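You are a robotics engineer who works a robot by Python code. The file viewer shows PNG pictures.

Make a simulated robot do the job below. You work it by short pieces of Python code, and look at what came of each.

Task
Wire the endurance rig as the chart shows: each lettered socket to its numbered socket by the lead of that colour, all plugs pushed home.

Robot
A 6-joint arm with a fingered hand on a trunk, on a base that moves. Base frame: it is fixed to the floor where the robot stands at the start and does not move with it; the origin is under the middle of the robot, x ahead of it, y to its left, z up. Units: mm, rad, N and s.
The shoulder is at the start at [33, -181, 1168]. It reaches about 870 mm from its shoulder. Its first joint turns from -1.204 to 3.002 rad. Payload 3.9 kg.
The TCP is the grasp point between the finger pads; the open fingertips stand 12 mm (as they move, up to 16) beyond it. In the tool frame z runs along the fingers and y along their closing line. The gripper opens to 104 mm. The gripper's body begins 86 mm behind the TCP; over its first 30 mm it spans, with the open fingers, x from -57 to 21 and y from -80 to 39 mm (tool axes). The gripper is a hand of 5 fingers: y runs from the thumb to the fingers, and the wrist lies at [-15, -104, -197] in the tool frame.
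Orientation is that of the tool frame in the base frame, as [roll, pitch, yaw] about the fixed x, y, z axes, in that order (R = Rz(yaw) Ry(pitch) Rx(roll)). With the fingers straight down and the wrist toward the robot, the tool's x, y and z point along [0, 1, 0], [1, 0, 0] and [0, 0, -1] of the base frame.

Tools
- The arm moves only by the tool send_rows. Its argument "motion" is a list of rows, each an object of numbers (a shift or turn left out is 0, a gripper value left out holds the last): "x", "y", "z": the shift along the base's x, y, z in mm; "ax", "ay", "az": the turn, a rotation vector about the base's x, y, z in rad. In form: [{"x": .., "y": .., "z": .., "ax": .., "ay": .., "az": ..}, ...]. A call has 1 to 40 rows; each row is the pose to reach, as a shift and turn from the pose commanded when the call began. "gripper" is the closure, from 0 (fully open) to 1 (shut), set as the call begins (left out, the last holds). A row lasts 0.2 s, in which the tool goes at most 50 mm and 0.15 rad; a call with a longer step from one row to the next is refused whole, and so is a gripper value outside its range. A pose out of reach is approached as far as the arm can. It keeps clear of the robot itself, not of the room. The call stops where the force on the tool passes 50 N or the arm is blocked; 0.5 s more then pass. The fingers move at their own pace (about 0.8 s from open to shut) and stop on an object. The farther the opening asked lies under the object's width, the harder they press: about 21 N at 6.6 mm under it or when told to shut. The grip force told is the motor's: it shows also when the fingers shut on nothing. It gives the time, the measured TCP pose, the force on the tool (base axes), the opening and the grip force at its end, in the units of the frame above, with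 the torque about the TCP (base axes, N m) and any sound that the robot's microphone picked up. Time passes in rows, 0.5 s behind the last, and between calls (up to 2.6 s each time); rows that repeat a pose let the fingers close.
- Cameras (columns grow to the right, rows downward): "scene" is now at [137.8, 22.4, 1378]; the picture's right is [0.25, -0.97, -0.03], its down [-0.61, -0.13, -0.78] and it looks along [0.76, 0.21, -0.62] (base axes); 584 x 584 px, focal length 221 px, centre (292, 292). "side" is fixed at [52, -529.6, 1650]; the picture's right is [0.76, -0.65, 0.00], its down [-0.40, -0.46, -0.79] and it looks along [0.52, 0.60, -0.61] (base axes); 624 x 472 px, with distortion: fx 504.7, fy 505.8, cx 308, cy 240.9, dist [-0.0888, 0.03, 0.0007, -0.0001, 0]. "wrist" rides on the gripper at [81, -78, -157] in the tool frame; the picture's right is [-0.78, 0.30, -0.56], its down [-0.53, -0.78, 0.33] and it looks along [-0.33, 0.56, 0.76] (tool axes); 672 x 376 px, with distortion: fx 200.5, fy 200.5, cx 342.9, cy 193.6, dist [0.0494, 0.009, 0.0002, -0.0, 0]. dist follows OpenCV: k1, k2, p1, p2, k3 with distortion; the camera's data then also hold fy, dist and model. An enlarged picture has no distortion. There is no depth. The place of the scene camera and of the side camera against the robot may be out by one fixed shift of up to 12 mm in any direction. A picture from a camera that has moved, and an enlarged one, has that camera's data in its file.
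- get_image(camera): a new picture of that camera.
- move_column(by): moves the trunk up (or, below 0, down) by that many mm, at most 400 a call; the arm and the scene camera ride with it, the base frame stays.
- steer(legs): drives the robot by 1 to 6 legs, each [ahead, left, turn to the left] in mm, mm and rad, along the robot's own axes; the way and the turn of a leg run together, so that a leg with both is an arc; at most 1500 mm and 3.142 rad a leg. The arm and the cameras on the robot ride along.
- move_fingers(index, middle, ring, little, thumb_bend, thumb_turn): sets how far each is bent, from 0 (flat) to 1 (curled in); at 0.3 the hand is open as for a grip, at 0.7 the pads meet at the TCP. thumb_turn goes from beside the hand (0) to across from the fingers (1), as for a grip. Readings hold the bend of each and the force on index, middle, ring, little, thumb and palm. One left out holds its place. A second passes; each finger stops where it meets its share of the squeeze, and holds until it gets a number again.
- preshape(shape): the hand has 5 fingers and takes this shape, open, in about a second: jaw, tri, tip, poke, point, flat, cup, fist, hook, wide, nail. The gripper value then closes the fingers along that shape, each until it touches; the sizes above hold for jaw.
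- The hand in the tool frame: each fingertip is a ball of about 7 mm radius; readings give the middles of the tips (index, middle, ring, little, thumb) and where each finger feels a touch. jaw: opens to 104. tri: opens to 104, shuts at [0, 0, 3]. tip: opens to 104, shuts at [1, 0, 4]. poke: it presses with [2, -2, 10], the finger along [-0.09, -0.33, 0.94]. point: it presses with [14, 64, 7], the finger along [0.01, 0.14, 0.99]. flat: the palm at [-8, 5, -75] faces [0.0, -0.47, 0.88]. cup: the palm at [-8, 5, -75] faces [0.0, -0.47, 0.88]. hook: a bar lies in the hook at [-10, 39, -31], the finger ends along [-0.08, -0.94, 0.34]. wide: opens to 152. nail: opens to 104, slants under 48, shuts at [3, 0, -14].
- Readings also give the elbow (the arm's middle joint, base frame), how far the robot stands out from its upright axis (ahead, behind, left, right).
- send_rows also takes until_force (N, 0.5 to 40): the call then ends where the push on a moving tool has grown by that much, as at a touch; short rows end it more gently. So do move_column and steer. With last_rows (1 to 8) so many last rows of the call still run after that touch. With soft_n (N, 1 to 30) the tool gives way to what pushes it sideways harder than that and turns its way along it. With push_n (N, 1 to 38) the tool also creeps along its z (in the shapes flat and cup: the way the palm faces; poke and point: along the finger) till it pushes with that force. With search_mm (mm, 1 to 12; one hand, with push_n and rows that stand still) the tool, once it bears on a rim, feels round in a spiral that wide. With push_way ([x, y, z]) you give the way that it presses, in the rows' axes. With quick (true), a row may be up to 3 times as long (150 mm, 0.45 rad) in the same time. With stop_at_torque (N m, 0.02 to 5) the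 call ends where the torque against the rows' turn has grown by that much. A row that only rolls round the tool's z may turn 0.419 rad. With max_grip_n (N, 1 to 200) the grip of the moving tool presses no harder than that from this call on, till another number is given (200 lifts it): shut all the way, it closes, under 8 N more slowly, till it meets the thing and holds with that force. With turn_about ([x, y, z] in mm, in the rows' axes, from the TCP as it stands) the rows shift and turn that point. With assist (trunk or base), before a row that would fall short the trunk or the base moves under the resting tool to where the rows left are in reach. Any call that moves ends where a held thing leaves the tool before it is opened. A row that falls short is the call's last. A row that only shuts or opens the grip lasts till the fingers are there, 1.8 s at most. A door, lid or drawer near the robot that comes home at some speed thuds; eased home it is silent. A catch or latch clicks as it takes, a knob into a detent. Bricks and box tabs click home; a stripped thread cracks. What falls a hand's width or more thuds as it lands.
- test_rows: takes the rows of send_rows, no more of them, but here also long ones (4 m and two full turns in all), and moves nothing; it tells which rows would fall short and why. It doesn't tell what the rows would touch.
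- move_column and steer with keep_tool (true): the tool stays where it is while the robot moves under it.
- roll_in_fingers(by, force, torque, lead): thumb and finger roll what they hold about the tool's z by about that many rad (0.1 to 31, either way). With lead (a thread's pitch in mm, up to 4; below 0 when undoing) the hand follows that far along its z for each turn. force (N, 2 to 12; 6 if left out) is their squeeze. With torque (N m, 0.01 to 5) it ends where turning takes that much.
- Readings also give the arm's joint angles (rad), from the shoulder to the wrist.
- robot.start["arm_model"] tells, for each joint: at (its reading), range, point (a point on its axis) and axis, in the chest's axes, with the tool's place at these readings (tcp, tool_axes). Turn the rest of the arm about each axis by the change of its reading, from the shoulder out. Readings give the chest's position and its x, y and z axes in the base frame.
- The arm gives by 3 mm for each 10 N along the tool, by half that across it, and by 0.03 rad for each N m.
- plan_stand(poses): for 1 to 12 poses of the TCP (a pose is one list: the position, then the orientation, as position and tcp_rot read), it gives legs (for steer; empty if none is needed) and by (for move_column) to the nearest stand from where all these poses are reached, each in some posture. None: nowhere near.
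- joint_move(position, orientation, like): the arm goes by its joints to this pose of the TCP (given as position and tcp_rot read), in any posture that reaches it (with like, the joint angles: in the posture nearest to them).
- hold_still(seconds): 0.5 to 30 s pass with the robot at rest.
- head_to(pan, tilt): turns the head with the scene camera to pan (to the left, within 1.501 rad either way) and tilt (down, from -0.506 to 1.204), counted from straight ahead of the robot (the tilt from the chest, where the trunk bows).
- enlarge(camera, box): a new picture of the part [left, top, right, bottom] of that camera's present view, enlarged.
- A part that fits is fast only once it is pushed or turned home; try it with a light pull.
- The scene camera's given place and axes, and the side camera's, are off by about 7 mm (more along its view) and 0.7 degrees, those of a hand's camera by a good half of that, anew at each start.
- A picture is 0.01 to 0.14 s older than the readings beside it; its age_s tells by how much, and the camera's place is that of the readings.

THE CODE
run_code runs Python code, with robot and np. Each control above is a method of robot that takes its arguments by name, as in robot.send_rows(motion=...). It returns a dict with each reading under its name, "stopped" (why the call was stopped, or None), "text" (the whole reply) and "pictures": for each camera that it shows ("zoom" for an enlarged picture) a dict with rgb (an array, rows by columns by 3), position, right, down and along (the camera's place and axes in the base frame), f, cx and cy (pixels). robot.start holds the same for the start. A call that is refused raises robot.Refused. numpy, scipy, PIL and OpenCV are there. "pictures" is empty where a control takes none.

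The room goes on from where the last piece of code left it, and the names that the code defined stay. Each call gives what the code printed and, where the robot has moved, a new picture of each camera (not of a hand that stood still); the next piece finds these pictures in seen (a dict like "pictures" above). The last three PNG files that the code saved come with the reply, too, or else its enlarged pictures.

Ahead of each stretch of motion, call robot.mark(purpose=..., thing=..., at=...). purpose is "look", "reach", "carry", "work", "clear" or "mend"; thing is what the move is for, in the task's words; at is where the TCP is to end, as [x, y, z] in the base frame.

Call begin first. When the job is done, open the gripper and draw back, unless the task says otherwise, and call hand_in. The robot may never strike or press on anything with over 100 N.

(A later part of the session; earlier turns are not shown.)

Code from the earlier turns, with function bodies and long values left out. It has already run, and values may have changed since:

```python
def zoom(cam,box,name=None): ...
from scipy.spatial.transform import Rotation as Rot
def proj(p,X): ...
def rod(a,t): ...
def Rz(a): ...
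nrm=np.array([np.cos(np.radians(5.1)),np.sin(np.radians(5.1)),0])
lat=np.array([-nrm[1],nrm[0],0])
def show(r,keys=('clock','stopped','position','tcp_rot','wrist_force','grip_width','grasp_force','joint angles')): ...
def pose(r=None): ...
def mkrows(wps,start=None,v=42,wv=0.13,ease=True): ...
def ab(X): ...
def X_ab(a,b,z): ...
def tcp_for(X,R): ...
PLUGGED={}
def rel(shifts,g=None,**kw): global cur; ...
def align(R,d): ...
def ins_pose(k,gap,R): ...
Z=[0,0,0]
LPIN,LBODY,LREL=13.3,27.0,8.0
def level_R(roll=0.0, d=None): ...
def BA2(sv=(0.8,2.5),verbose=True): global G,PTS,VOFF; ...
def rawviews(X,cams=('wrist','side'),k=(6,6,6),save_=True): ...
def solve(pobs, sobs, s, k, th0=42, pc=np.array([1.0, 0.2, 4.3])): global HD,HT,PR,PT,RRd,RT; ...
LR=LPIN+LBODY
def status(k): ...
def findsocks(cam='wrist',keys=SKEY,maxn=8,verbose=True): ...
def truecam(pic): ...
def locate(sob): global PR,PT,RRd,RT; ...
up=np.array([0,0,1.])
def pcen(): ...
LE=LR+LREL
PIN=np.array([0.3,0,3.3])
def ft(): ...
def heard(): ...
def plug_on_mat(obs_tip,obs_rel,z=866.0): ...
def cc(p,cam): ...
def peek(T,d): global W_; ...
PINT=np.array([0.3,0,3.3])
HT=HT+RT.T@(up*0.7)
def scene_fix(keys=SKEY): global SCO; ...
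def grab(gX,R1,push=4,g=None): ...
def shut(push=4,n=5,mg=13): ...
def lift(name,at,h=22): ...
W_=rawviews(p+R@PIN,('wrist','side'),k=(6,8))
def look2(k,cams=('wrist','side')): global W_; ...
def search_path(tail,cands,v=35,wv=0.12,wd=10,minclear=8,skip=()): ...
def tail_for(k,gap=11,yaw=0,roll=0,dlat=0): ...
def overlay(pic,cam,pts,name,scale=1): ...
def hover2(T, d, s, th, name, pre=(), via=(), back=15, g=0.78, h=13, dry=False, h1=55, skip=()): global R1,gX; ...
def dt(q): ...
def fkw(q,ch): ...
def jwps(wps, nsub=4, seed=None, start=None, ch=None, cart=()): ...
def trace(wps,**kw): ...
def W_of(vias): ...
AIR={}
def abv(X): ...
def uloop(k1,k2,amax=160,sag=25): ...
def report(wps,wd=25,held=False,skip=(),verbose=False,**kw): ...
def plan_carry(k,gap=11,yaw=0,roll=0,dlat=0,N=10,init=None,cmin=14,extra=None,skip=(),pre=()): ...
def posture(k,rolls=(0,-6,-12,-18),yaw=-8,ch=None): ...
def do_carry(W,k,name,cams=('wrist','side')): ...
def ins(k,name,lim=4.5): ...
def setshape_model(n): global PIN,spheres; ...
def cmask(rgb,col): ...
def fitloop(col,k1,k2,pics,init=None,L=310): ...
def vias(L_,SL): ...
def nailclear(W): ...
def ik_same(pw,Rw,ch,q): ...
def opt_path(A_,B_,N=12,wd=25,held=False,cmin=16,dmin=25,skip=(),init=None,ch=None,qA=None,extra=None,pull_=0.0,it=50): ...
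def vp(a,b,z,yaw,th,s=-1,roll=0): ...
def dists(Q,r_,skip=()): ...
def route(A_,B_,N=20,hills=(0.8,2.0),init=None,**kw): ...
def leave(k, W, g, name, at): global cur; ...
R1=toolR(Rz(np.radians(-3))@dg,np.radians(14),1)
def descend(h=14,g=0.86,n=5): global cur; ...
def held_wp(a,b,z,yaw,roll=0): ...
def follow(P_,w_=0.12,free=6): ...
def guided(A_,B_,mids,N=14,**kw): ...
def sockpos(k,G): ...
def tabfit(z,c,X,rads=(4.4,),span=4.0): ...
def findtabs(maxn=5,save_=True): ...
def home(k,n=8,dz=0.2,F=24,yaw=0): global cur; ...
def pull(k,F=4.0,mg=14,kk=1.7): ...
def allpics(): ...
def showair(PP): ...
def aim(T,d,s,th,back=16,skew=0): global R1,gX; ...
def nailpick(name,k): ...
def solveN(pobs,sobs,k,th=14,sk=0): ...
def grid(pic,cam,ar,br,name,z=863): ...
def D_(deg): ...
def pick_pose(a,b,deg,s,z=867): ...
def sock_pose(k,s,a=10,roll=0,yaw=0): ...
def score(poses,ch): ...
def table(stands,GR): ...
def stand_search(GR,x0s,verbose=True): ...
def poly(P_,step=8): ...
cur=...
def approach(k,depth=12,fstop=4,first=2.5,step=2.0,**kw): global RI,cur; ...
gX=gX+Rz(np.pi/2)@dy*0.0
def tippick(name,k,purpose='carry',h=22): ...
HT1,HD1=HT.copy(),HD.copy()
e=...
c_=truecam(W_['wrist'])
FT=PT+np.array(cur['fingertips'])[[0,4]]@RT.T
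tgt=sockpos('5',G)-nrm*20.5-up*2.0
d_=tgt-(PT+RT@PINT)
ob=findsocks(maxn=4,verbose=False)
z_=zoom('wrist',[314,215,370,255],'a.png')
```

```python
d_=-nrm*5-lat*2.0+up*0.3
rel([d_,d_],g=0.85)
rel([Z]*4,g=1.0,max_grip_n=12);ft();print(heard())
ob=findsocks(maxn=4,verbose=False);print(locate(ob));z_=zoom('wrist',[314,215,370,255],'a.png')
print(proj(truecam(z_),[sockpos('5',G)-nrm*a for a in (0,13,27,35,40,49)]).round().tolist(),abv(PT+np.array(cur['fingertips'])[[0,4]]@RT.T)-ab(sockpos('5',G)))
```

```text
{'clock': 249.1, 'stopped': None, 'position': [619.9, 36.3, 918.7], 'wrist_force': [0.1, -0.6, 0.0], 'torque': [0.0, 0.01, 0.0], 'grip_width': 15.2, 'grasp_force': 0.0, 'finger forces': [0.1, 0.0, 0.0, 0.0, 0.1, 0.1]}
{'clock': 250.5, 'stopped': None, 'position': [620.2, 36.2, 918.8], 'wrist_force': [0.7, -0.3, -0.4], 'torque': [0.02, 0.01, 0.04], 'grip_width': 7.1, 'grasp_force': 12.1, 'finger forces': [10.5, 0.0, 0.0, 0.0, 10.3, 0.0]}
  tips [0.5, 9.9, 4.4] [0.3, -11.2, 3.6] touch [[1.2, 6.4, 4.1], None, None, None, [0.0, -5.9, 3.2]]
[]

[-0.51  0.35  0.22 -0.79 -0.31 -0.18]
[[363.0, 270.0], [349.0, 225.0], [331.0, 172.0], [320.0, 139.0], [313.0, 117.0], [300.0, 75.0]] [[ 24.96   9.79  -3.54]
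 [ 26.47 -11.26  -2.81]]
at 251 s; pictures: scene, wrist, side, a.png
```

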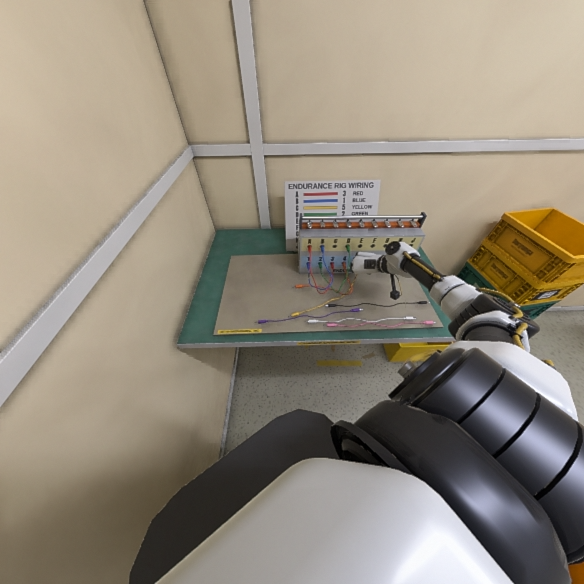

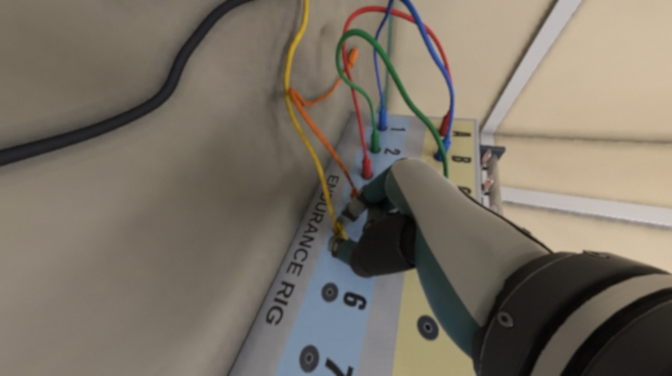

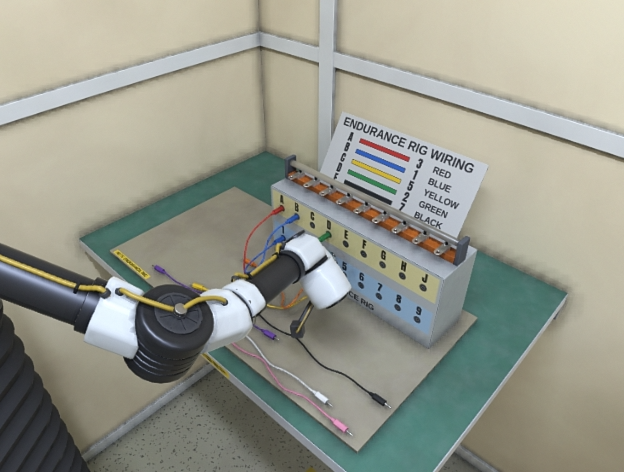

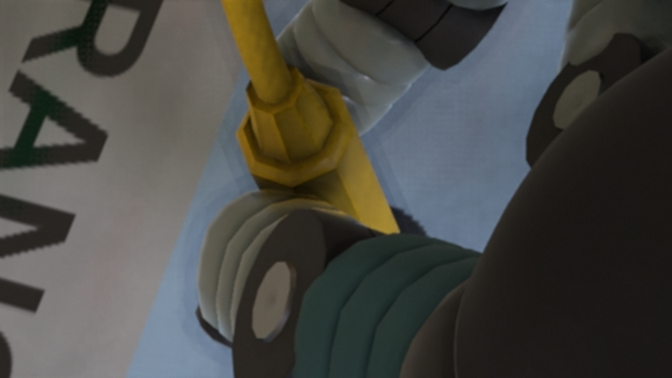

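```python
pin=(PT+np.array(cur['fingertips'])[[0,4]]@RT.T).mean(0)+up*0.5;tipX=sockpos('5',G)+nrm*2.0
d=(tipX-pin)/np.linalg.norm(tipX-pin);HT=RT.T@(tipX-PT);HD=RT.T@d;print(HT,np.degrees(np.arcsin(d[2])),np.degrees(np.arctan2(d@lat,d@nrm)))
RI=align(RT,nrm);a=Rot.from_matrix(RI@RT.T).as_rotvec();rows=[]
for f,g_ in ((0.5,-2.3),(1,-3),(1,-4.5),(1,-6),(1,-7.5),(1,-9),(1,-10.5),(1,-12)):
    R_=Rot.from_rotvec(a*f).as_matrix()@RT;d_=ins_pose('5',g_,R_)-PT;rows.append(dict(x=float(d_[0]),y=float(d_[1]),z=float(d_[2]),ax=float(a[0]*f),ay=float(a[1]*f),az=float(a[2]*f)))
cur=robot.send_rows(motion=rows,until_force=4);show(cur,('clock','stopped','wrist_force','torque','grasp_force','finger forces'));status('5');ft()
print(locate(findsocks(maxn=4,verbose=False)));z_=zoom('wrist',[314,215,370,255],'a.png')
print(proj(truecam(z_),[sockpos('5',G)-nrm*a for a in (0,13,27,35,40,49)]).round().tolist(),abv(PT+np.array(cur['fingertips'])[[0,4]]@RT.T)-ab(sockpos('5',G)))
```

```text
[-20.62   1.45  22.23] 5.512367585265025 1.5111711881439558
{'clock': 252.0, 'stopped': "stopped in row 5: the force on the tool changed by as much as was asked; the commanded pose now lies on the row's line, as far along as the tool got", 'wrist_force': [-1.7, 0.2, -1.1], 'torque': [-0.02, 0.02, 0.02], 'grasp_force': 12.6, 'finger forces': [10.7, 0.0, 0.1, 0.0, 10.4, 0.1]}
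tip - socket [-3.66  0.2   1.02] force (in,lat,z) [-1.68  0.34 -1.1 ] touch [[0.9, 6.6, 4.1], None, None, None, [1.4, -5.5, 3.2]] []
  tips [0.5, 9.9, 4.4] [0.3, -11.2, 3.6] touch [[0.9, 6.6, 4.1], None, None, None, [1.4, -5.5, 3.2]]

[-0.5   0.27 -0.32 -0.74 -0.06 -0.24]
[[354.0, 265.0], [327.0, 221.0], [295.0, 168.0], [274.0, 135.0], [261.0, 113.0], [235.0, 71.0]] [[ 23.2   10.73  -0.48]
 [ 25.27 -10.27   0.31]]
at 252 s; pictures: scene, wrist, side, a.png
```

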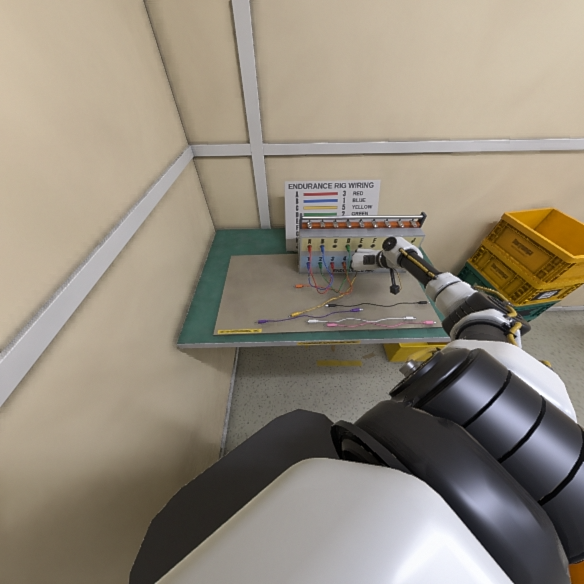

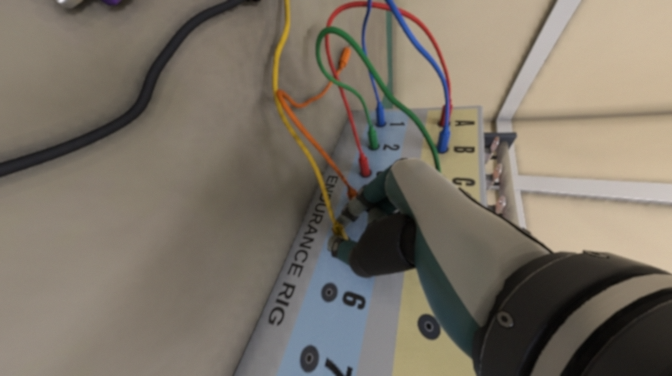

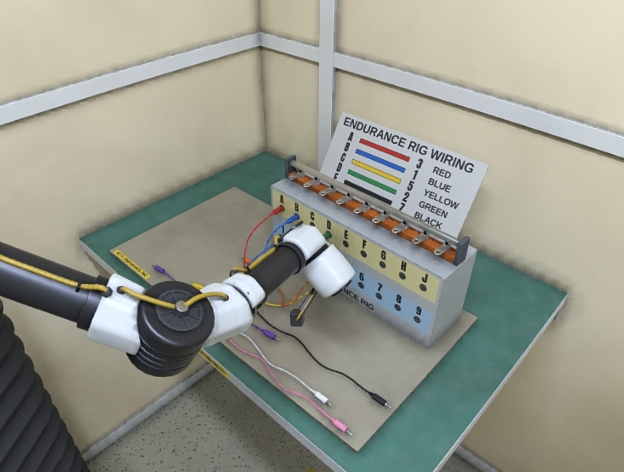

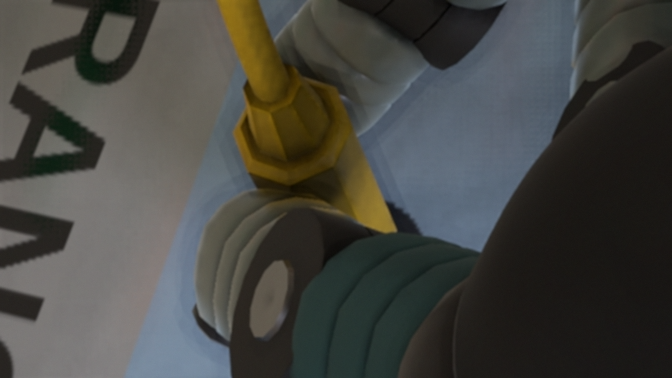

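```python
rel([nrm*1.75*i-up*0.35*i for i in range(1,5)],until_force=16,g=1.0,max_grip_n=200);print(heard());status('5');ft()
def wz(k):
    print(locate(findsocks(maxn=4,verbose=False)));z_=zoom('wrist',[314,215,370,255],'a.png')
    print(proj(truecam(z_),[sockpos(k,G)-nrm*a for a in (0,13,27,35,40,49)]).round().tolist(),abv(PT+np.array(cur['fingertips'])[[0,4]]@RT.T)-ab(sockpos(k,G)))
wz('5')
```

```text
{'clock': 253.2, 'stopped': None, 'position': [625.7, 36.9, 919.5], 'wrist_force': [-6.8, -0.7, 0.4], 'torque': [0.01, 0.01, 0.02], 'grip_width': 6.5, 'grasp_force': 20.5, 'finger forces': [22.2, 0.0, 0.0, 0.0, 20.5, 0.0]}
[]
tip - socket [-8.23 -0.44 -2.56] force (in,lat,z) [-6.83 -0.12  0.4 ] touch [[0.9, 7.7, 3.0], None, None, None, [-0.5, -4.3, 1.8]] []
  tips [2.1, 10.0, 3.6] [-0.2, -9.4, 2.3] touch [[0.9, 7.7, 3.0], None, None, None, [-0.5, -4.3, 1.8]]

[-0.96 -0.18  0.61 -0.34 -0.29 -0.58]
[[366.0, 247.0], [339.0, 201.0], [306.0, 146.0], [285.0, 111.0], [272.0, 88.0], [246.0, 45.0]] [[20.86  9.96 -2.93]
 [21.54 -9.44 -0.37]]
at 253 s; pictures: scene, wrist, side, a.png
```

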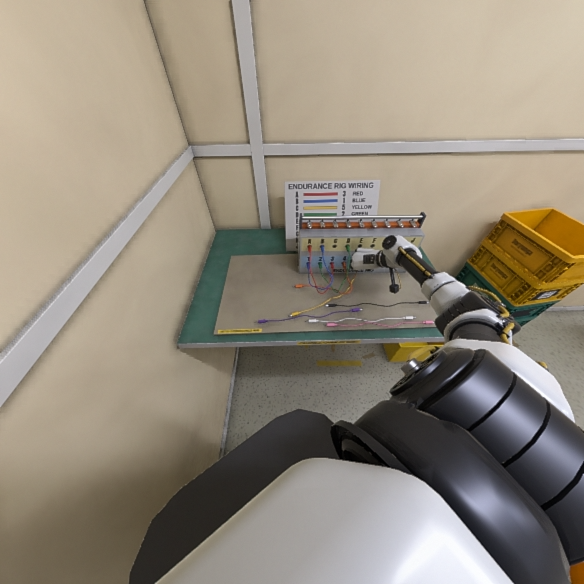

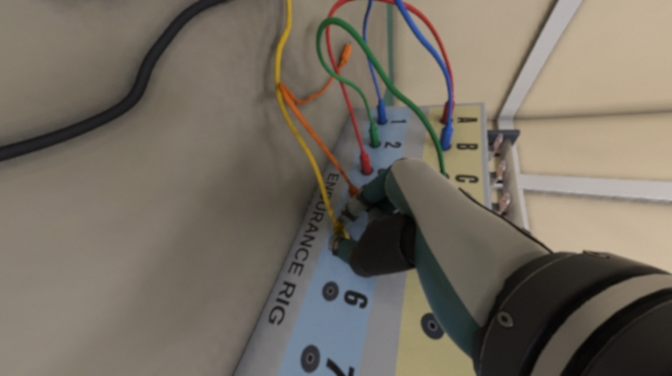

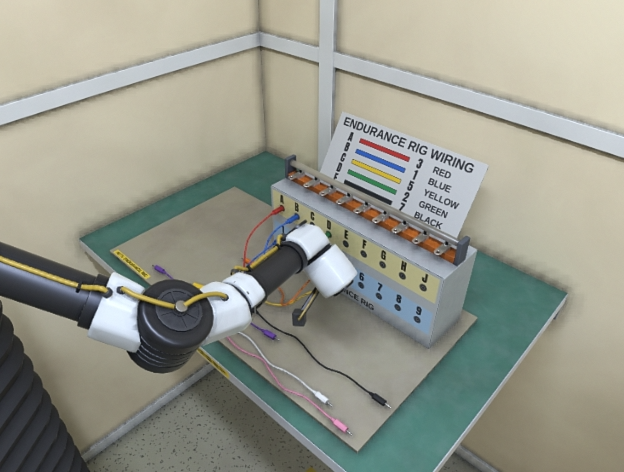

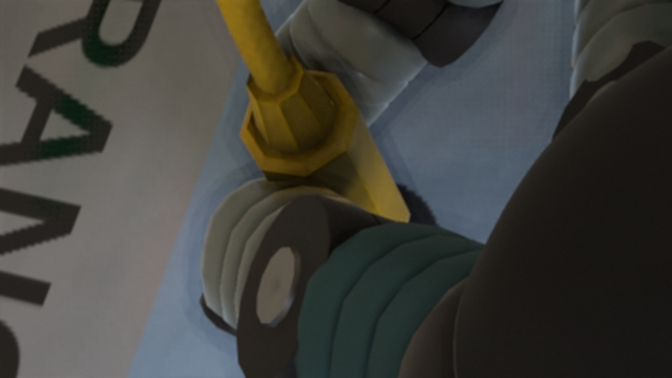

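```python
ok=home('5',n=8,dz=0.1,F=20);wz('5')
```

```text
{'clock': 255.2, 'stopped': None, 'wrist_force': [-14.5, -1.5, -7.0], 'torque': [-0.04, -0.4, 0.14], 'grasp_force': 21.4, 'finger forces': [17.0, 0.0, 0.0, 5.1, 16.2, 0.1]}
['heard: snap']
tip - socket [-19.95  -2.85  -5.45] force (in,lat,z) [-14.57  -0.27  -7.  ] touch [[2.0, 4.4, 0.6], None, None, [-48.9, 11.6, -40.9], [2.0, -4.7, -3.4]] ['heard: snap']
  tips [2.9, 5.7, 1.8] [2.4, -7.6, 2.3] touch [[2.0, 4.4, 0.6], None, None, [-48.9, 11.6, -40.9], [2.0, -4.7, -3.4]]

[-1.33  2.13  0.31 -2.27 -0.75 -0.48]
[[377.0, 215.0], [349.0, 164.0], [316.0, 102.0], [295.0, 63.0], [280.0, 37.0], [253.0, -12.0]] [[10.98  5.99 -6.33]
 [11.24 -7.33 -6.22]]
at 255 s; pictures: scene, wrist, side, a.png
```

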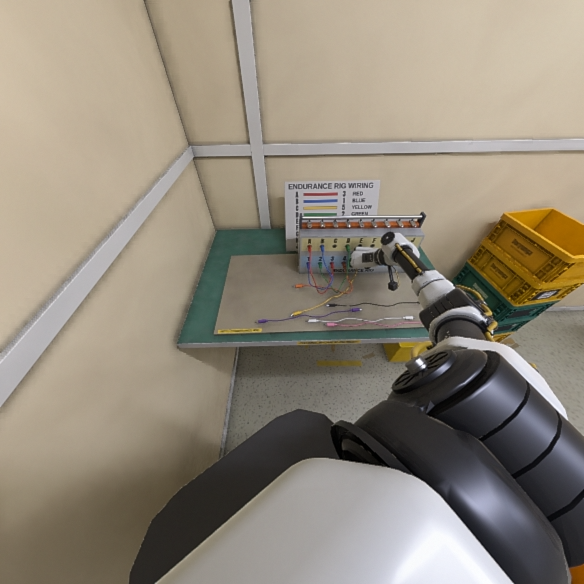

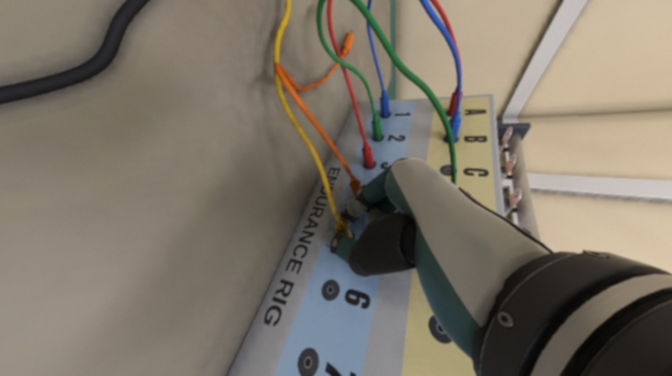

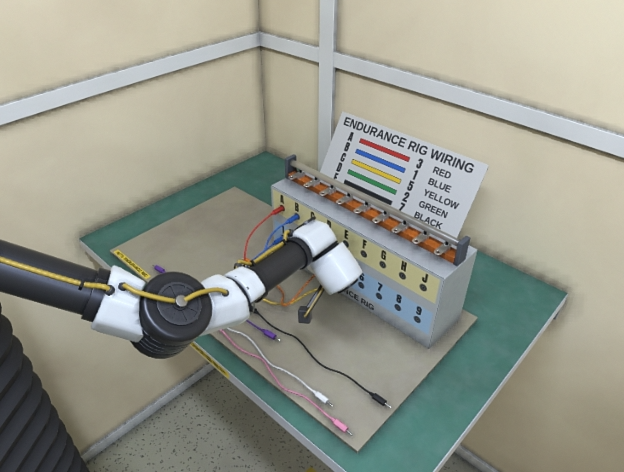

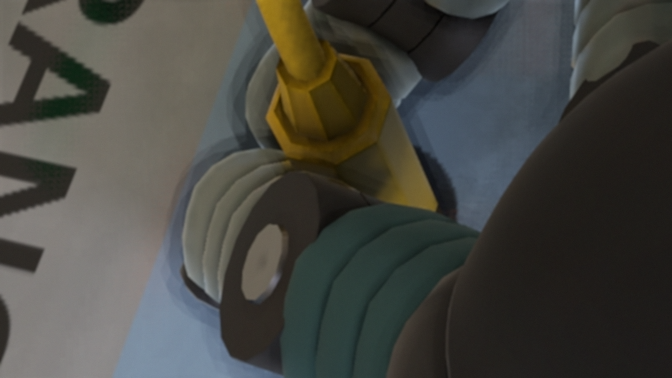

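```python
PLUGGED['5']='yellow';scene_fix()
V=rawviews(X_ab(203,-165,866),('side','scene'),k=(8,12));Zs=zoom('scene',[250,270,400,340],'c.png')
grid(Zs,'scene',(60,290),(-260,200),'c.png')
```

```text
scene shift [-0.33  0.83] ['C', 'E', 'F', '7'] 5.3
at 255 s; pictures: a.png, b.png, c.png
```

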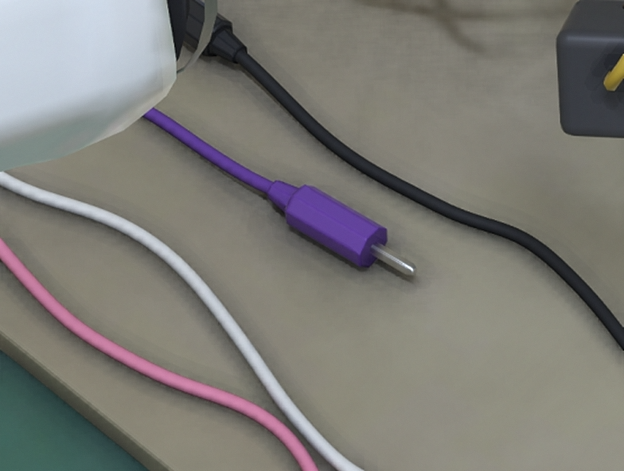

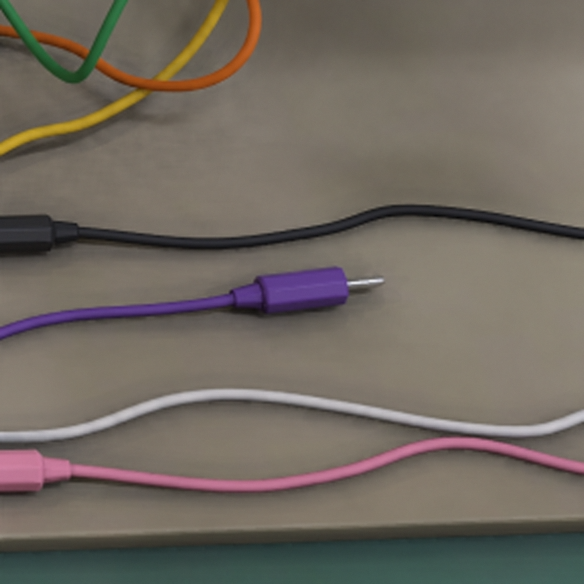

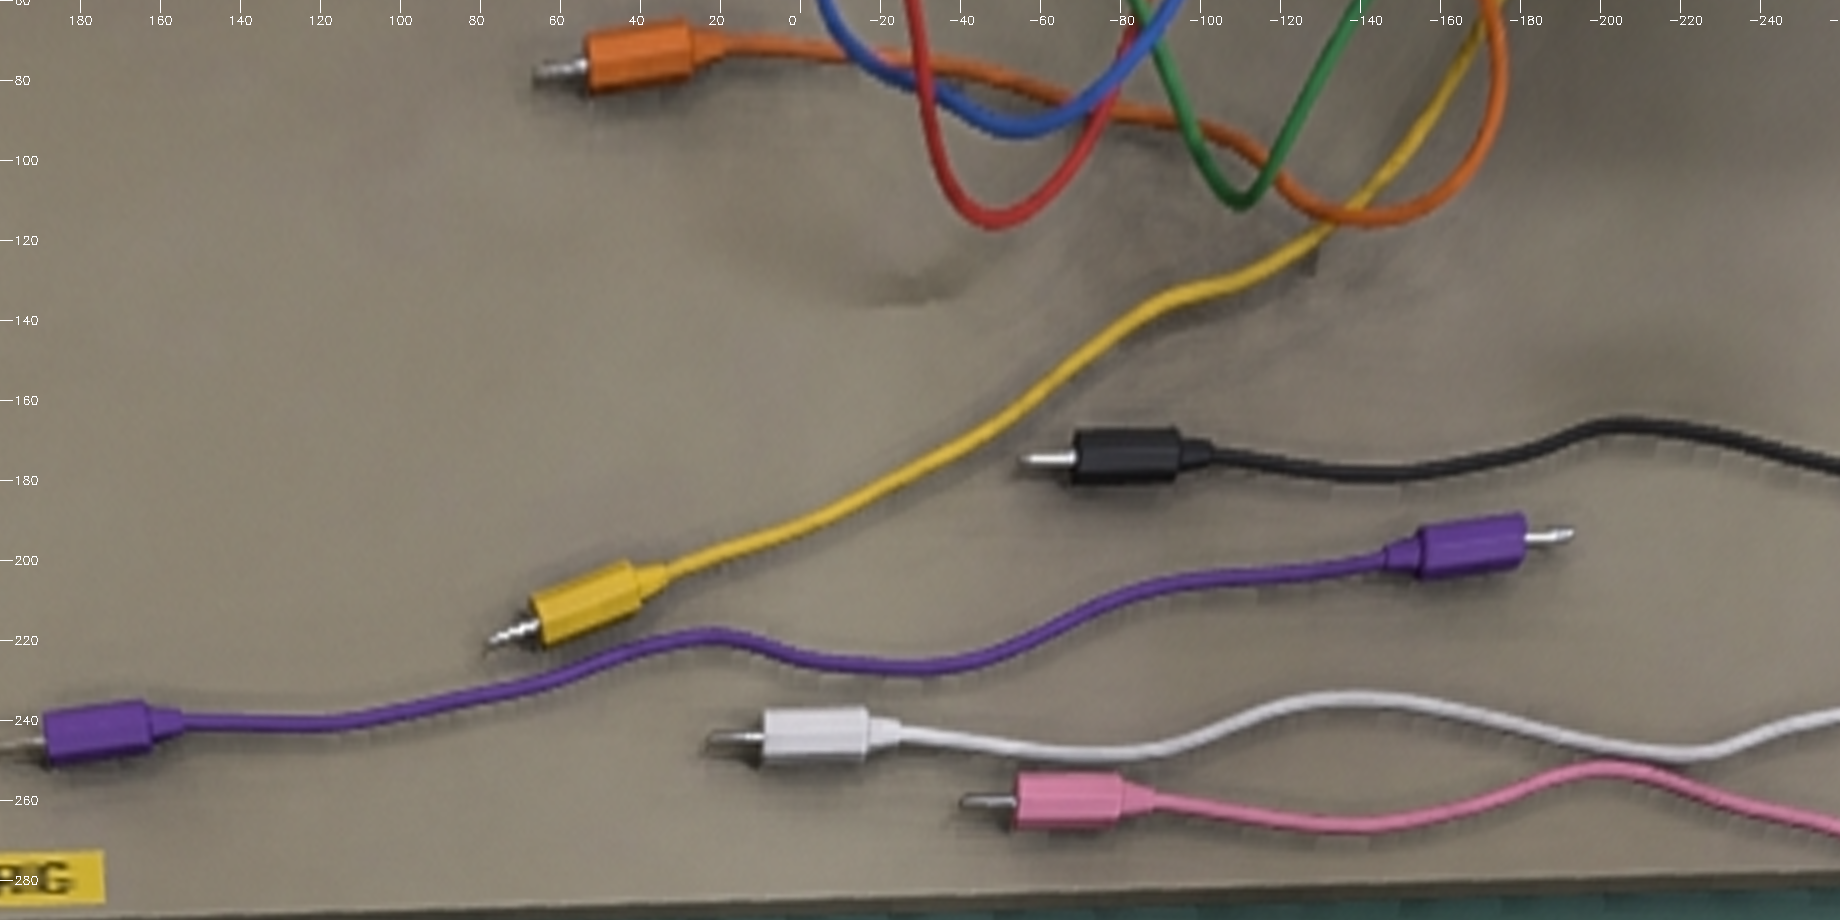

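```python
cs,cn=cc(V['side'],'side'),cc(V['scene'],'scene')
Tp,dp=plug_on_mat([(cs,414,270),(cn,384,281)],[(cs,272,189),(cn,233,298)])
AIR['yellow']=poly([(36,-192,919),(70,-185,905),(100,-160,880),(120,-130,864)])
aim(Tp,dp,-1,47,16);gX=gX-nrm*1.5
p,R=pose();Ra=rod(up,-0.07)@R
pre=[(p-nrm*3+up*2,R),(p-nrm*8+up*10,R)];A_=(p-nrm*16+up*27-lat*4+R@PIN-Ra@PIN,Ra);B_=(tcp_for(gX+up*45-dp*5,R1),R1)
W=pre+[A_]+route(A_,B_,N=14,wd=24,cmin=18,dmin=35,skip=('orange',))+[(tcp_for(gX+up*14,R1),R1)]
report(W,wd=22);print(cur['joint angles'])
```

```text
tri [ 194.72 -192.39  865.77] [1.3, 1.3] spread [[193.4, -191.9], [196.5, -192.2]]
   tri [ 201.23 -145.42  865.99] [0.8, 0.8] spread [[200.3, -145.0], [202.3, -145.4]]
tip [ 194.93 -192.04  866.  ] dir -77.5 len 47.3
rows 15 det 36.61 margin 0.41 err 0.3 dq 0.35 {'rig': (9.1, 'lpip', 0), 'rail': (31.1, 'lpip', 0), 'mat': (13.7, 'itip', 14), 'plugs': (4.1, 'itip', 0), 'cords': (7.2, 'ipip', 2)}
 pinch [[19, -195, 931], [33, -200, 952], [48, -201, 969], [64, -200, 983], [80, -198, 993], [97, -194, 996], [115, -189, 992], [132, -184, 983], [148, -180, 973], [162, -176, 961], [175, -172, 949], [186, -168, 936], [196, -162, 922], [201, -159, 903], [200, -163, 882]]
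every row is in reach
[0.244, 0.983, 0.0, 1.002, 1.665, -0.808, -1.957]
at 255 s; pictures: scene, wrist, side
```

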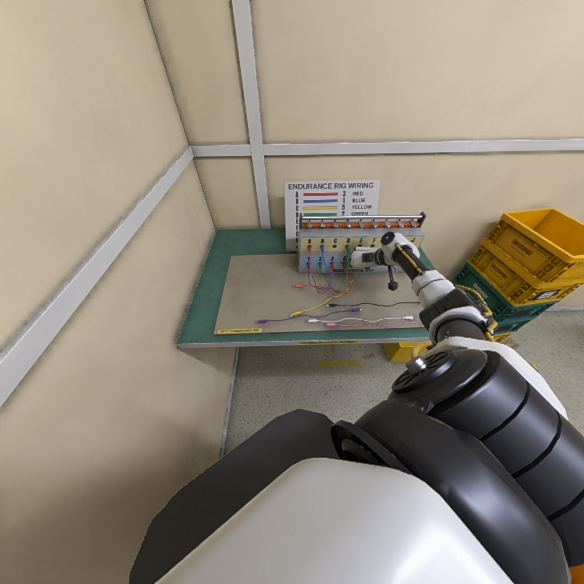

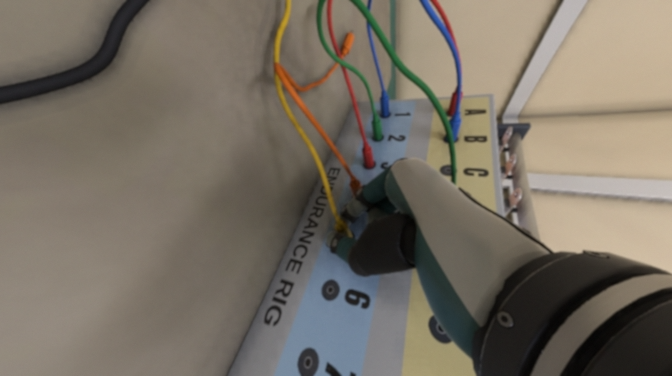

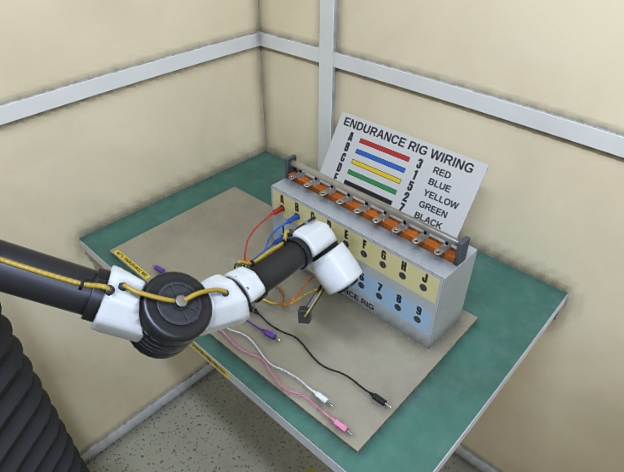

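```python
def leave(k,W,g,name,at,dwell=1,v=42):
    global cur
    p_,R_=pose();f=np.array(cur['wrist_force'])@nrm;s0=nrm*f/1.7
    rws,pp,rr=mkrows(W,start=(p_,R_),v=v)
    for r_ in rws:
        for a,s in zip('xyz',s0*1.0): r_[a]+=float(s)
    allr=[dict(x=float(s0[0]*f_),y=float(s0[1]*f_),z=float(s0[2]*f_)) for f_ in ([0.7,1.0] if dwell>1 else [1.0])]+rws
    t=robot.test_rows(motion=allr)['text'].split('\n')[0];print(t[:150])
    if not t.startswith('every'): return False
    robot.mark(purpose='reach',thing=name,at=list(map(float,at)))
    cur=robot.send_rows(motion=allr,gripper=g);show(cur);print(heard(),'err',pose()[0]-W[-1][0]);return cur['stopped'] is None
# the commanded pose lies about f/1.7 ahead of the measured one (arm and pads), so the route is laid from the measured pose
A_=(p-nrm*14+up*28-lat*3+R@PIN-Ra@PIN,Ra)
mids=[vp(70,-222,950,-22,45),vp(135,-222,940,-52,46)]
W=[(p-nrm*5+up*12,R),A_]+opt_path(A_,B_,N=13,wd=24,cmin=18,dmin=35,init=mids)+[(tcp_for(gX+up*14,R1),R1)]
if report(W,wd=22):
    leave('5',W,0.835,'purple lead, right plug',tcp_for(gX,R1),dwell=2);ft();peek(Tp,dp)
```

```text
rows 13 det 32.56 margin 0.41 err 0.1 dq 0.55 {'rig': (6.5, 'lpip', 0), 'rail': (28.5, 'lpip', 0), 'mat': (13.7, 'itip', 12), 'plugs': (5.8, 'itip', 0), 'cords': (14.8, 'imcp', 0)}
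 pinch [[17, -195, 932], [27, -207, 949], [38, -218, 959], [57, -217, 959], [73, -220, 954], [91, -221, 948], [111, -218, 941], [131, -212, 935], [152, -203, 929], [172, -190, 923], [191, -172, 917], [201, -158, 904], [200, -163, 882]]
every row is in reach
every row is in reach
{'clock': 259.5, 'stopped': None, 'position': [443.6, 54.2, 888.5], 'tcp_rot': [3.14, 0.826, 1.784], 'wrist_force': [-1.1, -1.4, -0.5], 'grip_width': 15.9, 'grasp_force': 0.1, 'joint angles': [-0.15, 0.403, 0.0, 1.679, -0.597, -1.3, 0.391]}
[] err [-2.39 -0.08  4.53]
  tips [-0.1, 15.0, 4.1] [0.2, -15.6, 3.2] touch None
wrist fingers [[434.0, 145.0], [374.0, 313.0]] pinch,tip,relief [[305.0, 185.0], [332.0, 251.0], [275.0, 114.0]]
side fingers [[347.0, 176.0], [266.0, 245.0]] pinch,tip,relief [[317.0, 254.0], [410.0, 306.0], [264.0, 220.0]]
at 260 s; pictures: scene, wrist, side, a.png, b.png
```

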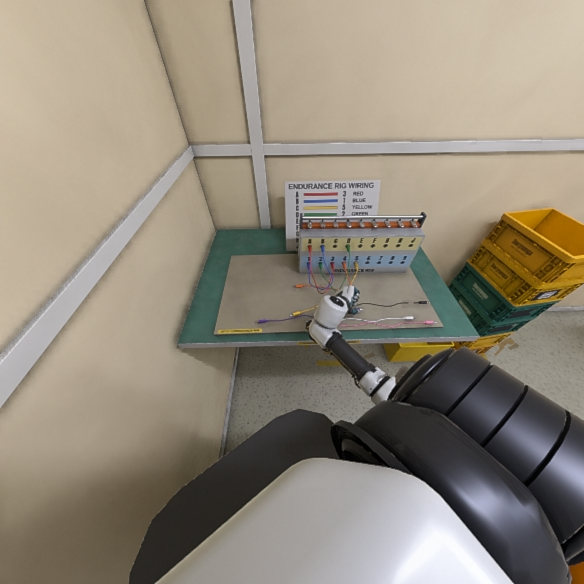

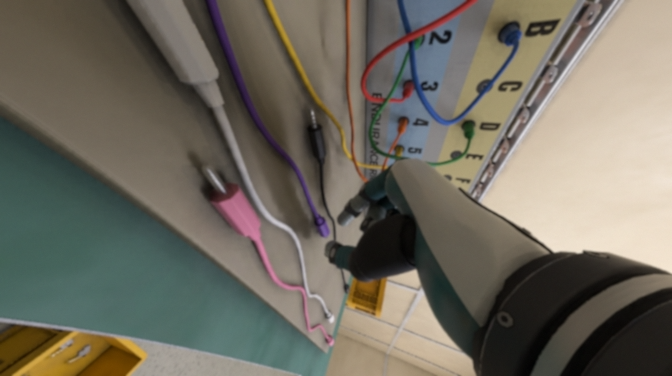

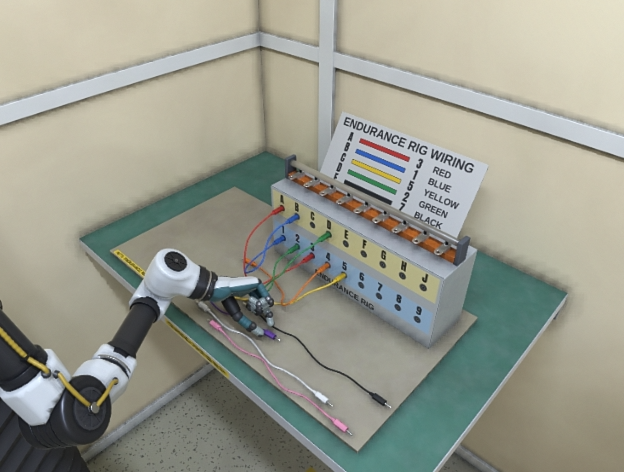

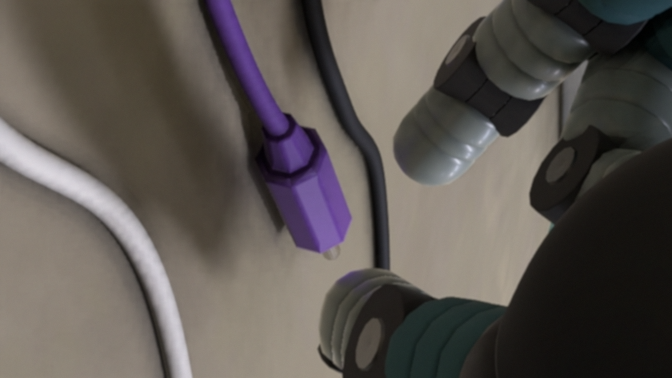

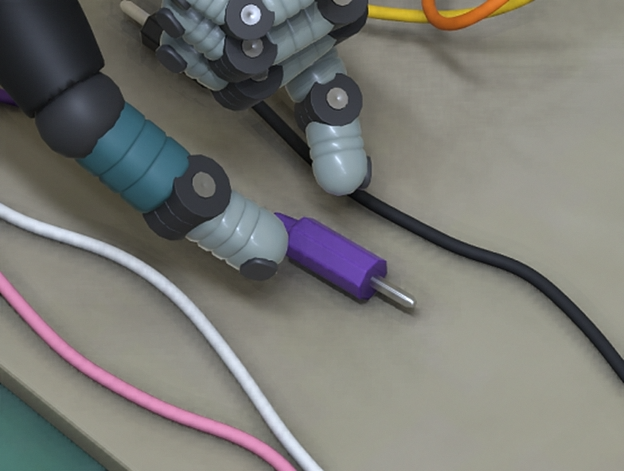

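```python
cw,cs=cc(W_['wrist'],'wrist'),cc(W_['side'],'side')
Tp,dp=plug_on_mat([(cw,333,254),(cs,414,305)],[(cw,279,126)])
dp=D_(-77.5);aim(Tp,dp,-1,47,16);gX=gX-nrm*1.2
ok=grab(gX,R1,g=0.845);p,R=pose()
if (p+R@PIN)[2]<868.2: tippick('purple lead, right plug','6')
```

```text
tri [ 194.56 -193.04  866.29] [0.4, 0.4] spread [[194.7, -193.3], [194.0, -192.6]]
tip [ 194.35 -192.98  866.  ] dir -76.6 len 46.8
{'clock': 260.3, 'stopped': None, 'position': [447.0, 53.0, 869.5], 'wrist_force': [-0.5, 0.2, 0.6], 'torque': [0.02, 0.06, -0.05], 'grip_width': 15.9, 'grasp_force': 0.1, 'finger forces': [0.1, 0.1, 0.0, 0.0, 0.8, 0.0]}
{'clock': 261.2, 'stopped': None, 'position': [445.7, 54.1, 869.6], 'wrist_force': [0.2, -0.9, 2.4], 'torque': [0.0, -0.03, 0.03], 'grip_width': 18.0, 'grasp_force': 7.8, 'finger forces': [2.4, 0.0, 0.0, 0.0, 1.0, 0.0]}
  tips [1.5, 13.1, 3.4] [0.2, -13.0, 2.3] touch [[2.5, 12.3, 9.5], None, None, None, [1.7, -9.9, 6.2]]
  pinch [ 200.67 -163.18  867.15] target [ 199.46 -163.94  867.5 ]
{'clock': 262.7, 'stopped': None, 'position': [446.0, 54.4, 869.9], 'wrist_force': [0.1, 0.3, 4.1], 'torque': [0.0, -0.06, 0.01], 'grip_width': 12.8, 'grasp_force': 12.7, 'finger forces': [12.6, 0.1, 0.0, 0.1, 9.0, 0.0]}
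  tips [0.7, 11.5, 2.9] [0.4, -10.3, 1.0] touch [[2.8, 7.6, 5.5], None, None, None, [0.6, -5.2, 2.5]]
  pinch [ 200.33 -162.9   867.45]
[[2.8, 7.6, 5.5], None, None, None, [0.6, -5.2, 2.5]]
{'clock': 263.7, 'stopped': None, 'position': [445.1, 53.9, 890.4], 'wrist_force': [1.0, -0.1, 0.1], 'torque': [0.04, 0.01, 0.01], 'grip_width': 12.7, 'grasp_force': 5.8, 'finger forces': [3.7, 0.0, 0.0, 0.0, 3.9, 0.0]}
  tips [0.7, 11.5, 2.9] [1.6, -10.5, 2.1] touch [[1.6, 5.9, 3.8], None, None, None, [1.9, -6.2, 2.8]]
wrist tip,front,rear,relief,socket [[354.0, 247.0], [345.0, 215.0], [322.0, 139.0], [313.0, 110.0], [673.0, -193.0]]
side tip,front,rear,relief,socket [[382.0, 281.0], [342.0, 257.0], [261.0, 211.0], [236.0, 196.0], [1040.0, -100.0]]
at 264 s; pictures: scene, wrist, side, a.png, b.png
```

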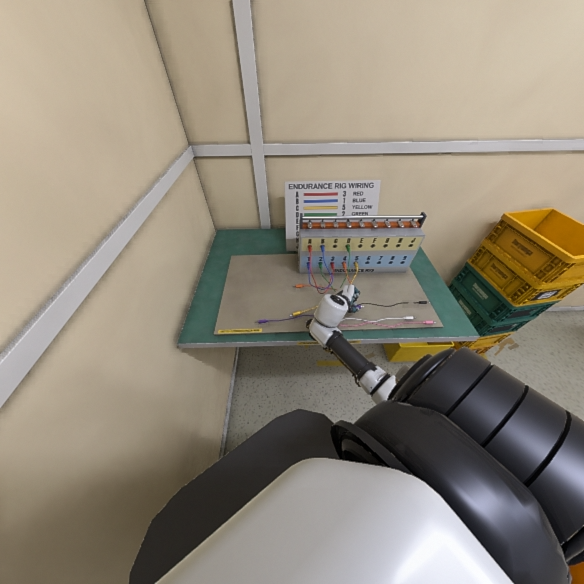

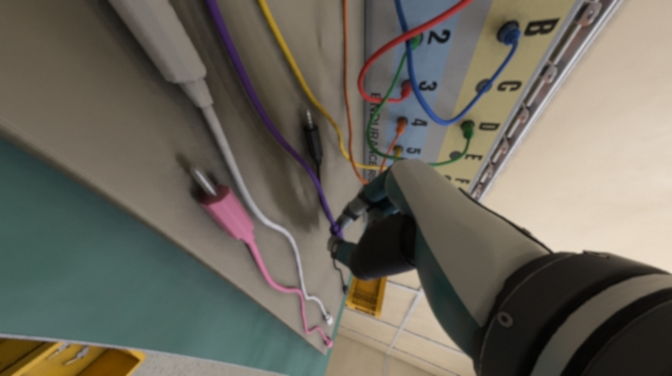

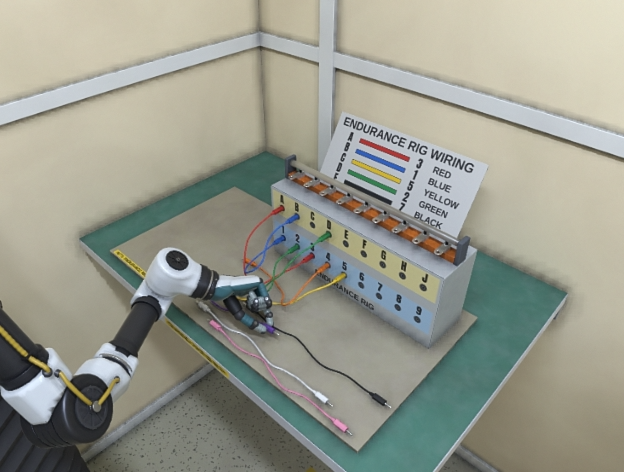

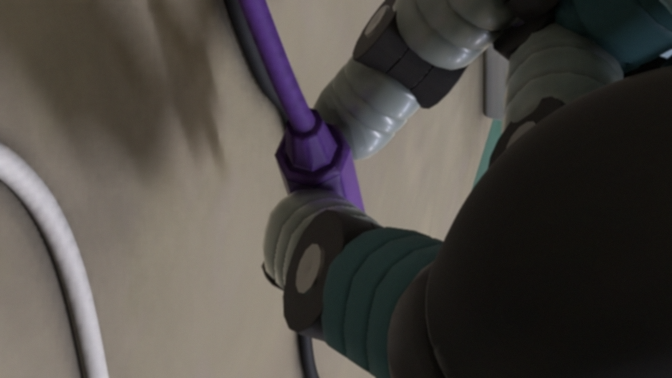

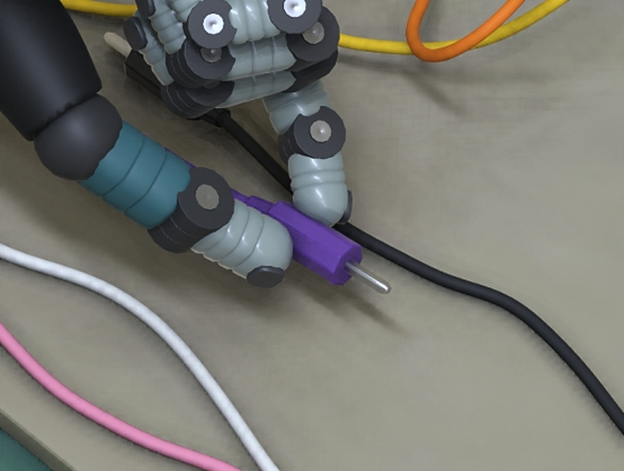

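```python
e=solve([('wrist',W_['wrist'],LE,302,123),('wrist',W_['wrist'],LR,311,153),('side',W_['side'],0,389,290),('side',W_['side'],LPIN,349,265),('side',W_['side'],LE,249,201)],findsocks(maxn=3),-1,'6',47,pc=pcen())
HT1=HT.copy();posture('6',rolls=(0,-5,-10),yaw=-5)
p,R=pose();R3=Rz(np.radians(-5))@level_R(np.radians(-6));p3=ins_pose('6',8,R3)
A_=(p+up*5+dp*12-nrm*3,R);B_=(p3-nrm*12+up*1.0,R3)
mids=[held_wp(210,-240,902,-84),held_wp(196,-305,912,-76),held_wp(140,-312,918,-56,-4),held_wp(90,-275,921,-30,-6)]
W=[A_]+guided(A_,B_,mids,N=16,wd=10,held=True,cmin=16,dmin=35)+[(p3,R3)]
report(W,wd=10,held=True,v=32,wv=0.12)
print([(round(np.degrees(np.arctan2(*(R_@HD)[[1,0]]))),round(np.degrees(np.arcsin((R_@HD)[2]))),round(np.degrees(np.arcsin(R_[2,1])))) for p_,R_ in W])
```

```text
E [-1.35  0.99]; 
HT [-20.01  -2.83  27.25] theta 45.7 skew -2.9 pinch from tip 32.5 dpose [ 1.45  0.49  1.11  0.04 -0.23 -0.13  0.    0.  ]
res [ 0.4 -0.4  0.4 -0.2 -0.2 -0.3  0.5  0.2 -0.5  0.5] [ 0. -0.] [-0.9  1.1 -0.8]
tip - socket (a,b,z) [197.34  46.19 -32.31] yaw -85.4 pitch 1.6
0 [(-47.51, 0.53, 0.3), (-89.34, 0.66, 0.1), (-79.41, 0.75, 0.2), (-72.71, 0.66, 0.0)] [ 0.5   0.99  0.    0.56  1.82 -1.07 -2.45] {'rig': (10.9, 'ttip', 0), 'rail': (38.3, 'lpip', 0), 'mat': (54.0, 'itip', 0), 'plug5': (17.8, 'idip', 0)}
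-5 [(-81.55, 0.68, 0.1), (-90.1, 0.76, 0.0), (-72.45, 0.92, 0.2), (-62.73, 0.84, 0.0)] [ 0.36  1.02  0.    0.77  1.77 -0.97 -2.32] {'rig': (10.9, 'ttip', 0), 'rail': (38.8, 'lpip', 0), 'mat': (52.8, 'itip', 0), 'plug5': (15.9, 'idip', 0)}
-10 [(-93.61, 0.79, 0.0), (-87.85, 0.87, 0.3), (-69.39, 1.07, 0.2), (-57.51, 0.98, 0.0)] [ 0.28  1.02  0.    0.9   1.66 -0.91 -2.21] {'rig': (10.9, 'ttip', 0), 'rail': (39.5, 'lpip', 0), 'mat': (51.6, 'itip', 0), 'plug5': (14.2, 'idip', 0)}
rows 17 det 34.31 margin 0.46 err 0.3 dq 0.43 {'rig': (7.0, 'pin', 16), 'rail': (29.0, 'pin', 16), 'mat': (23.7, 'rear', 0), 'plugs': (18.0, 'itip', 16), 'cords': (20.6, 'idip', 16)}
 pinch [[203, -179, 893], [206, -209, 896], [207, -239, 899], [206, -268, 903], [194, -296, 909], [170, -310, 912], [147, -311, 914], [129, -306, 915], [114, -299, 917], [102, -290, 918], [90, -280, 919], [80, -271, 920], [69, -261, 921], [60, -251, 921], [53, -242, 921], [51, -236, 923], [39, -236, 922]]
every row is in reach
[(-81, 2, 0), (-78, 1, -2), (-76, 1, -4), (-73, 2, -6), (-70, 3, -8), (-67, 3, -11), (-62, 3, -12), (-56, 2, -14), (-50, 1, -14), (-43, 0, -15), (-37, -1, -15), (-30, -1, -14), (-24, -2, -13), (-18, -2, -12), (-12, -1, -11), (-6, -1, -9), (0, 0, -6), (0, 0, -6)]
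at 264 s; pictures: scene, wrist, side, 1261_zoom.png, 1262_zoom.png, 1263_zoom.png
```

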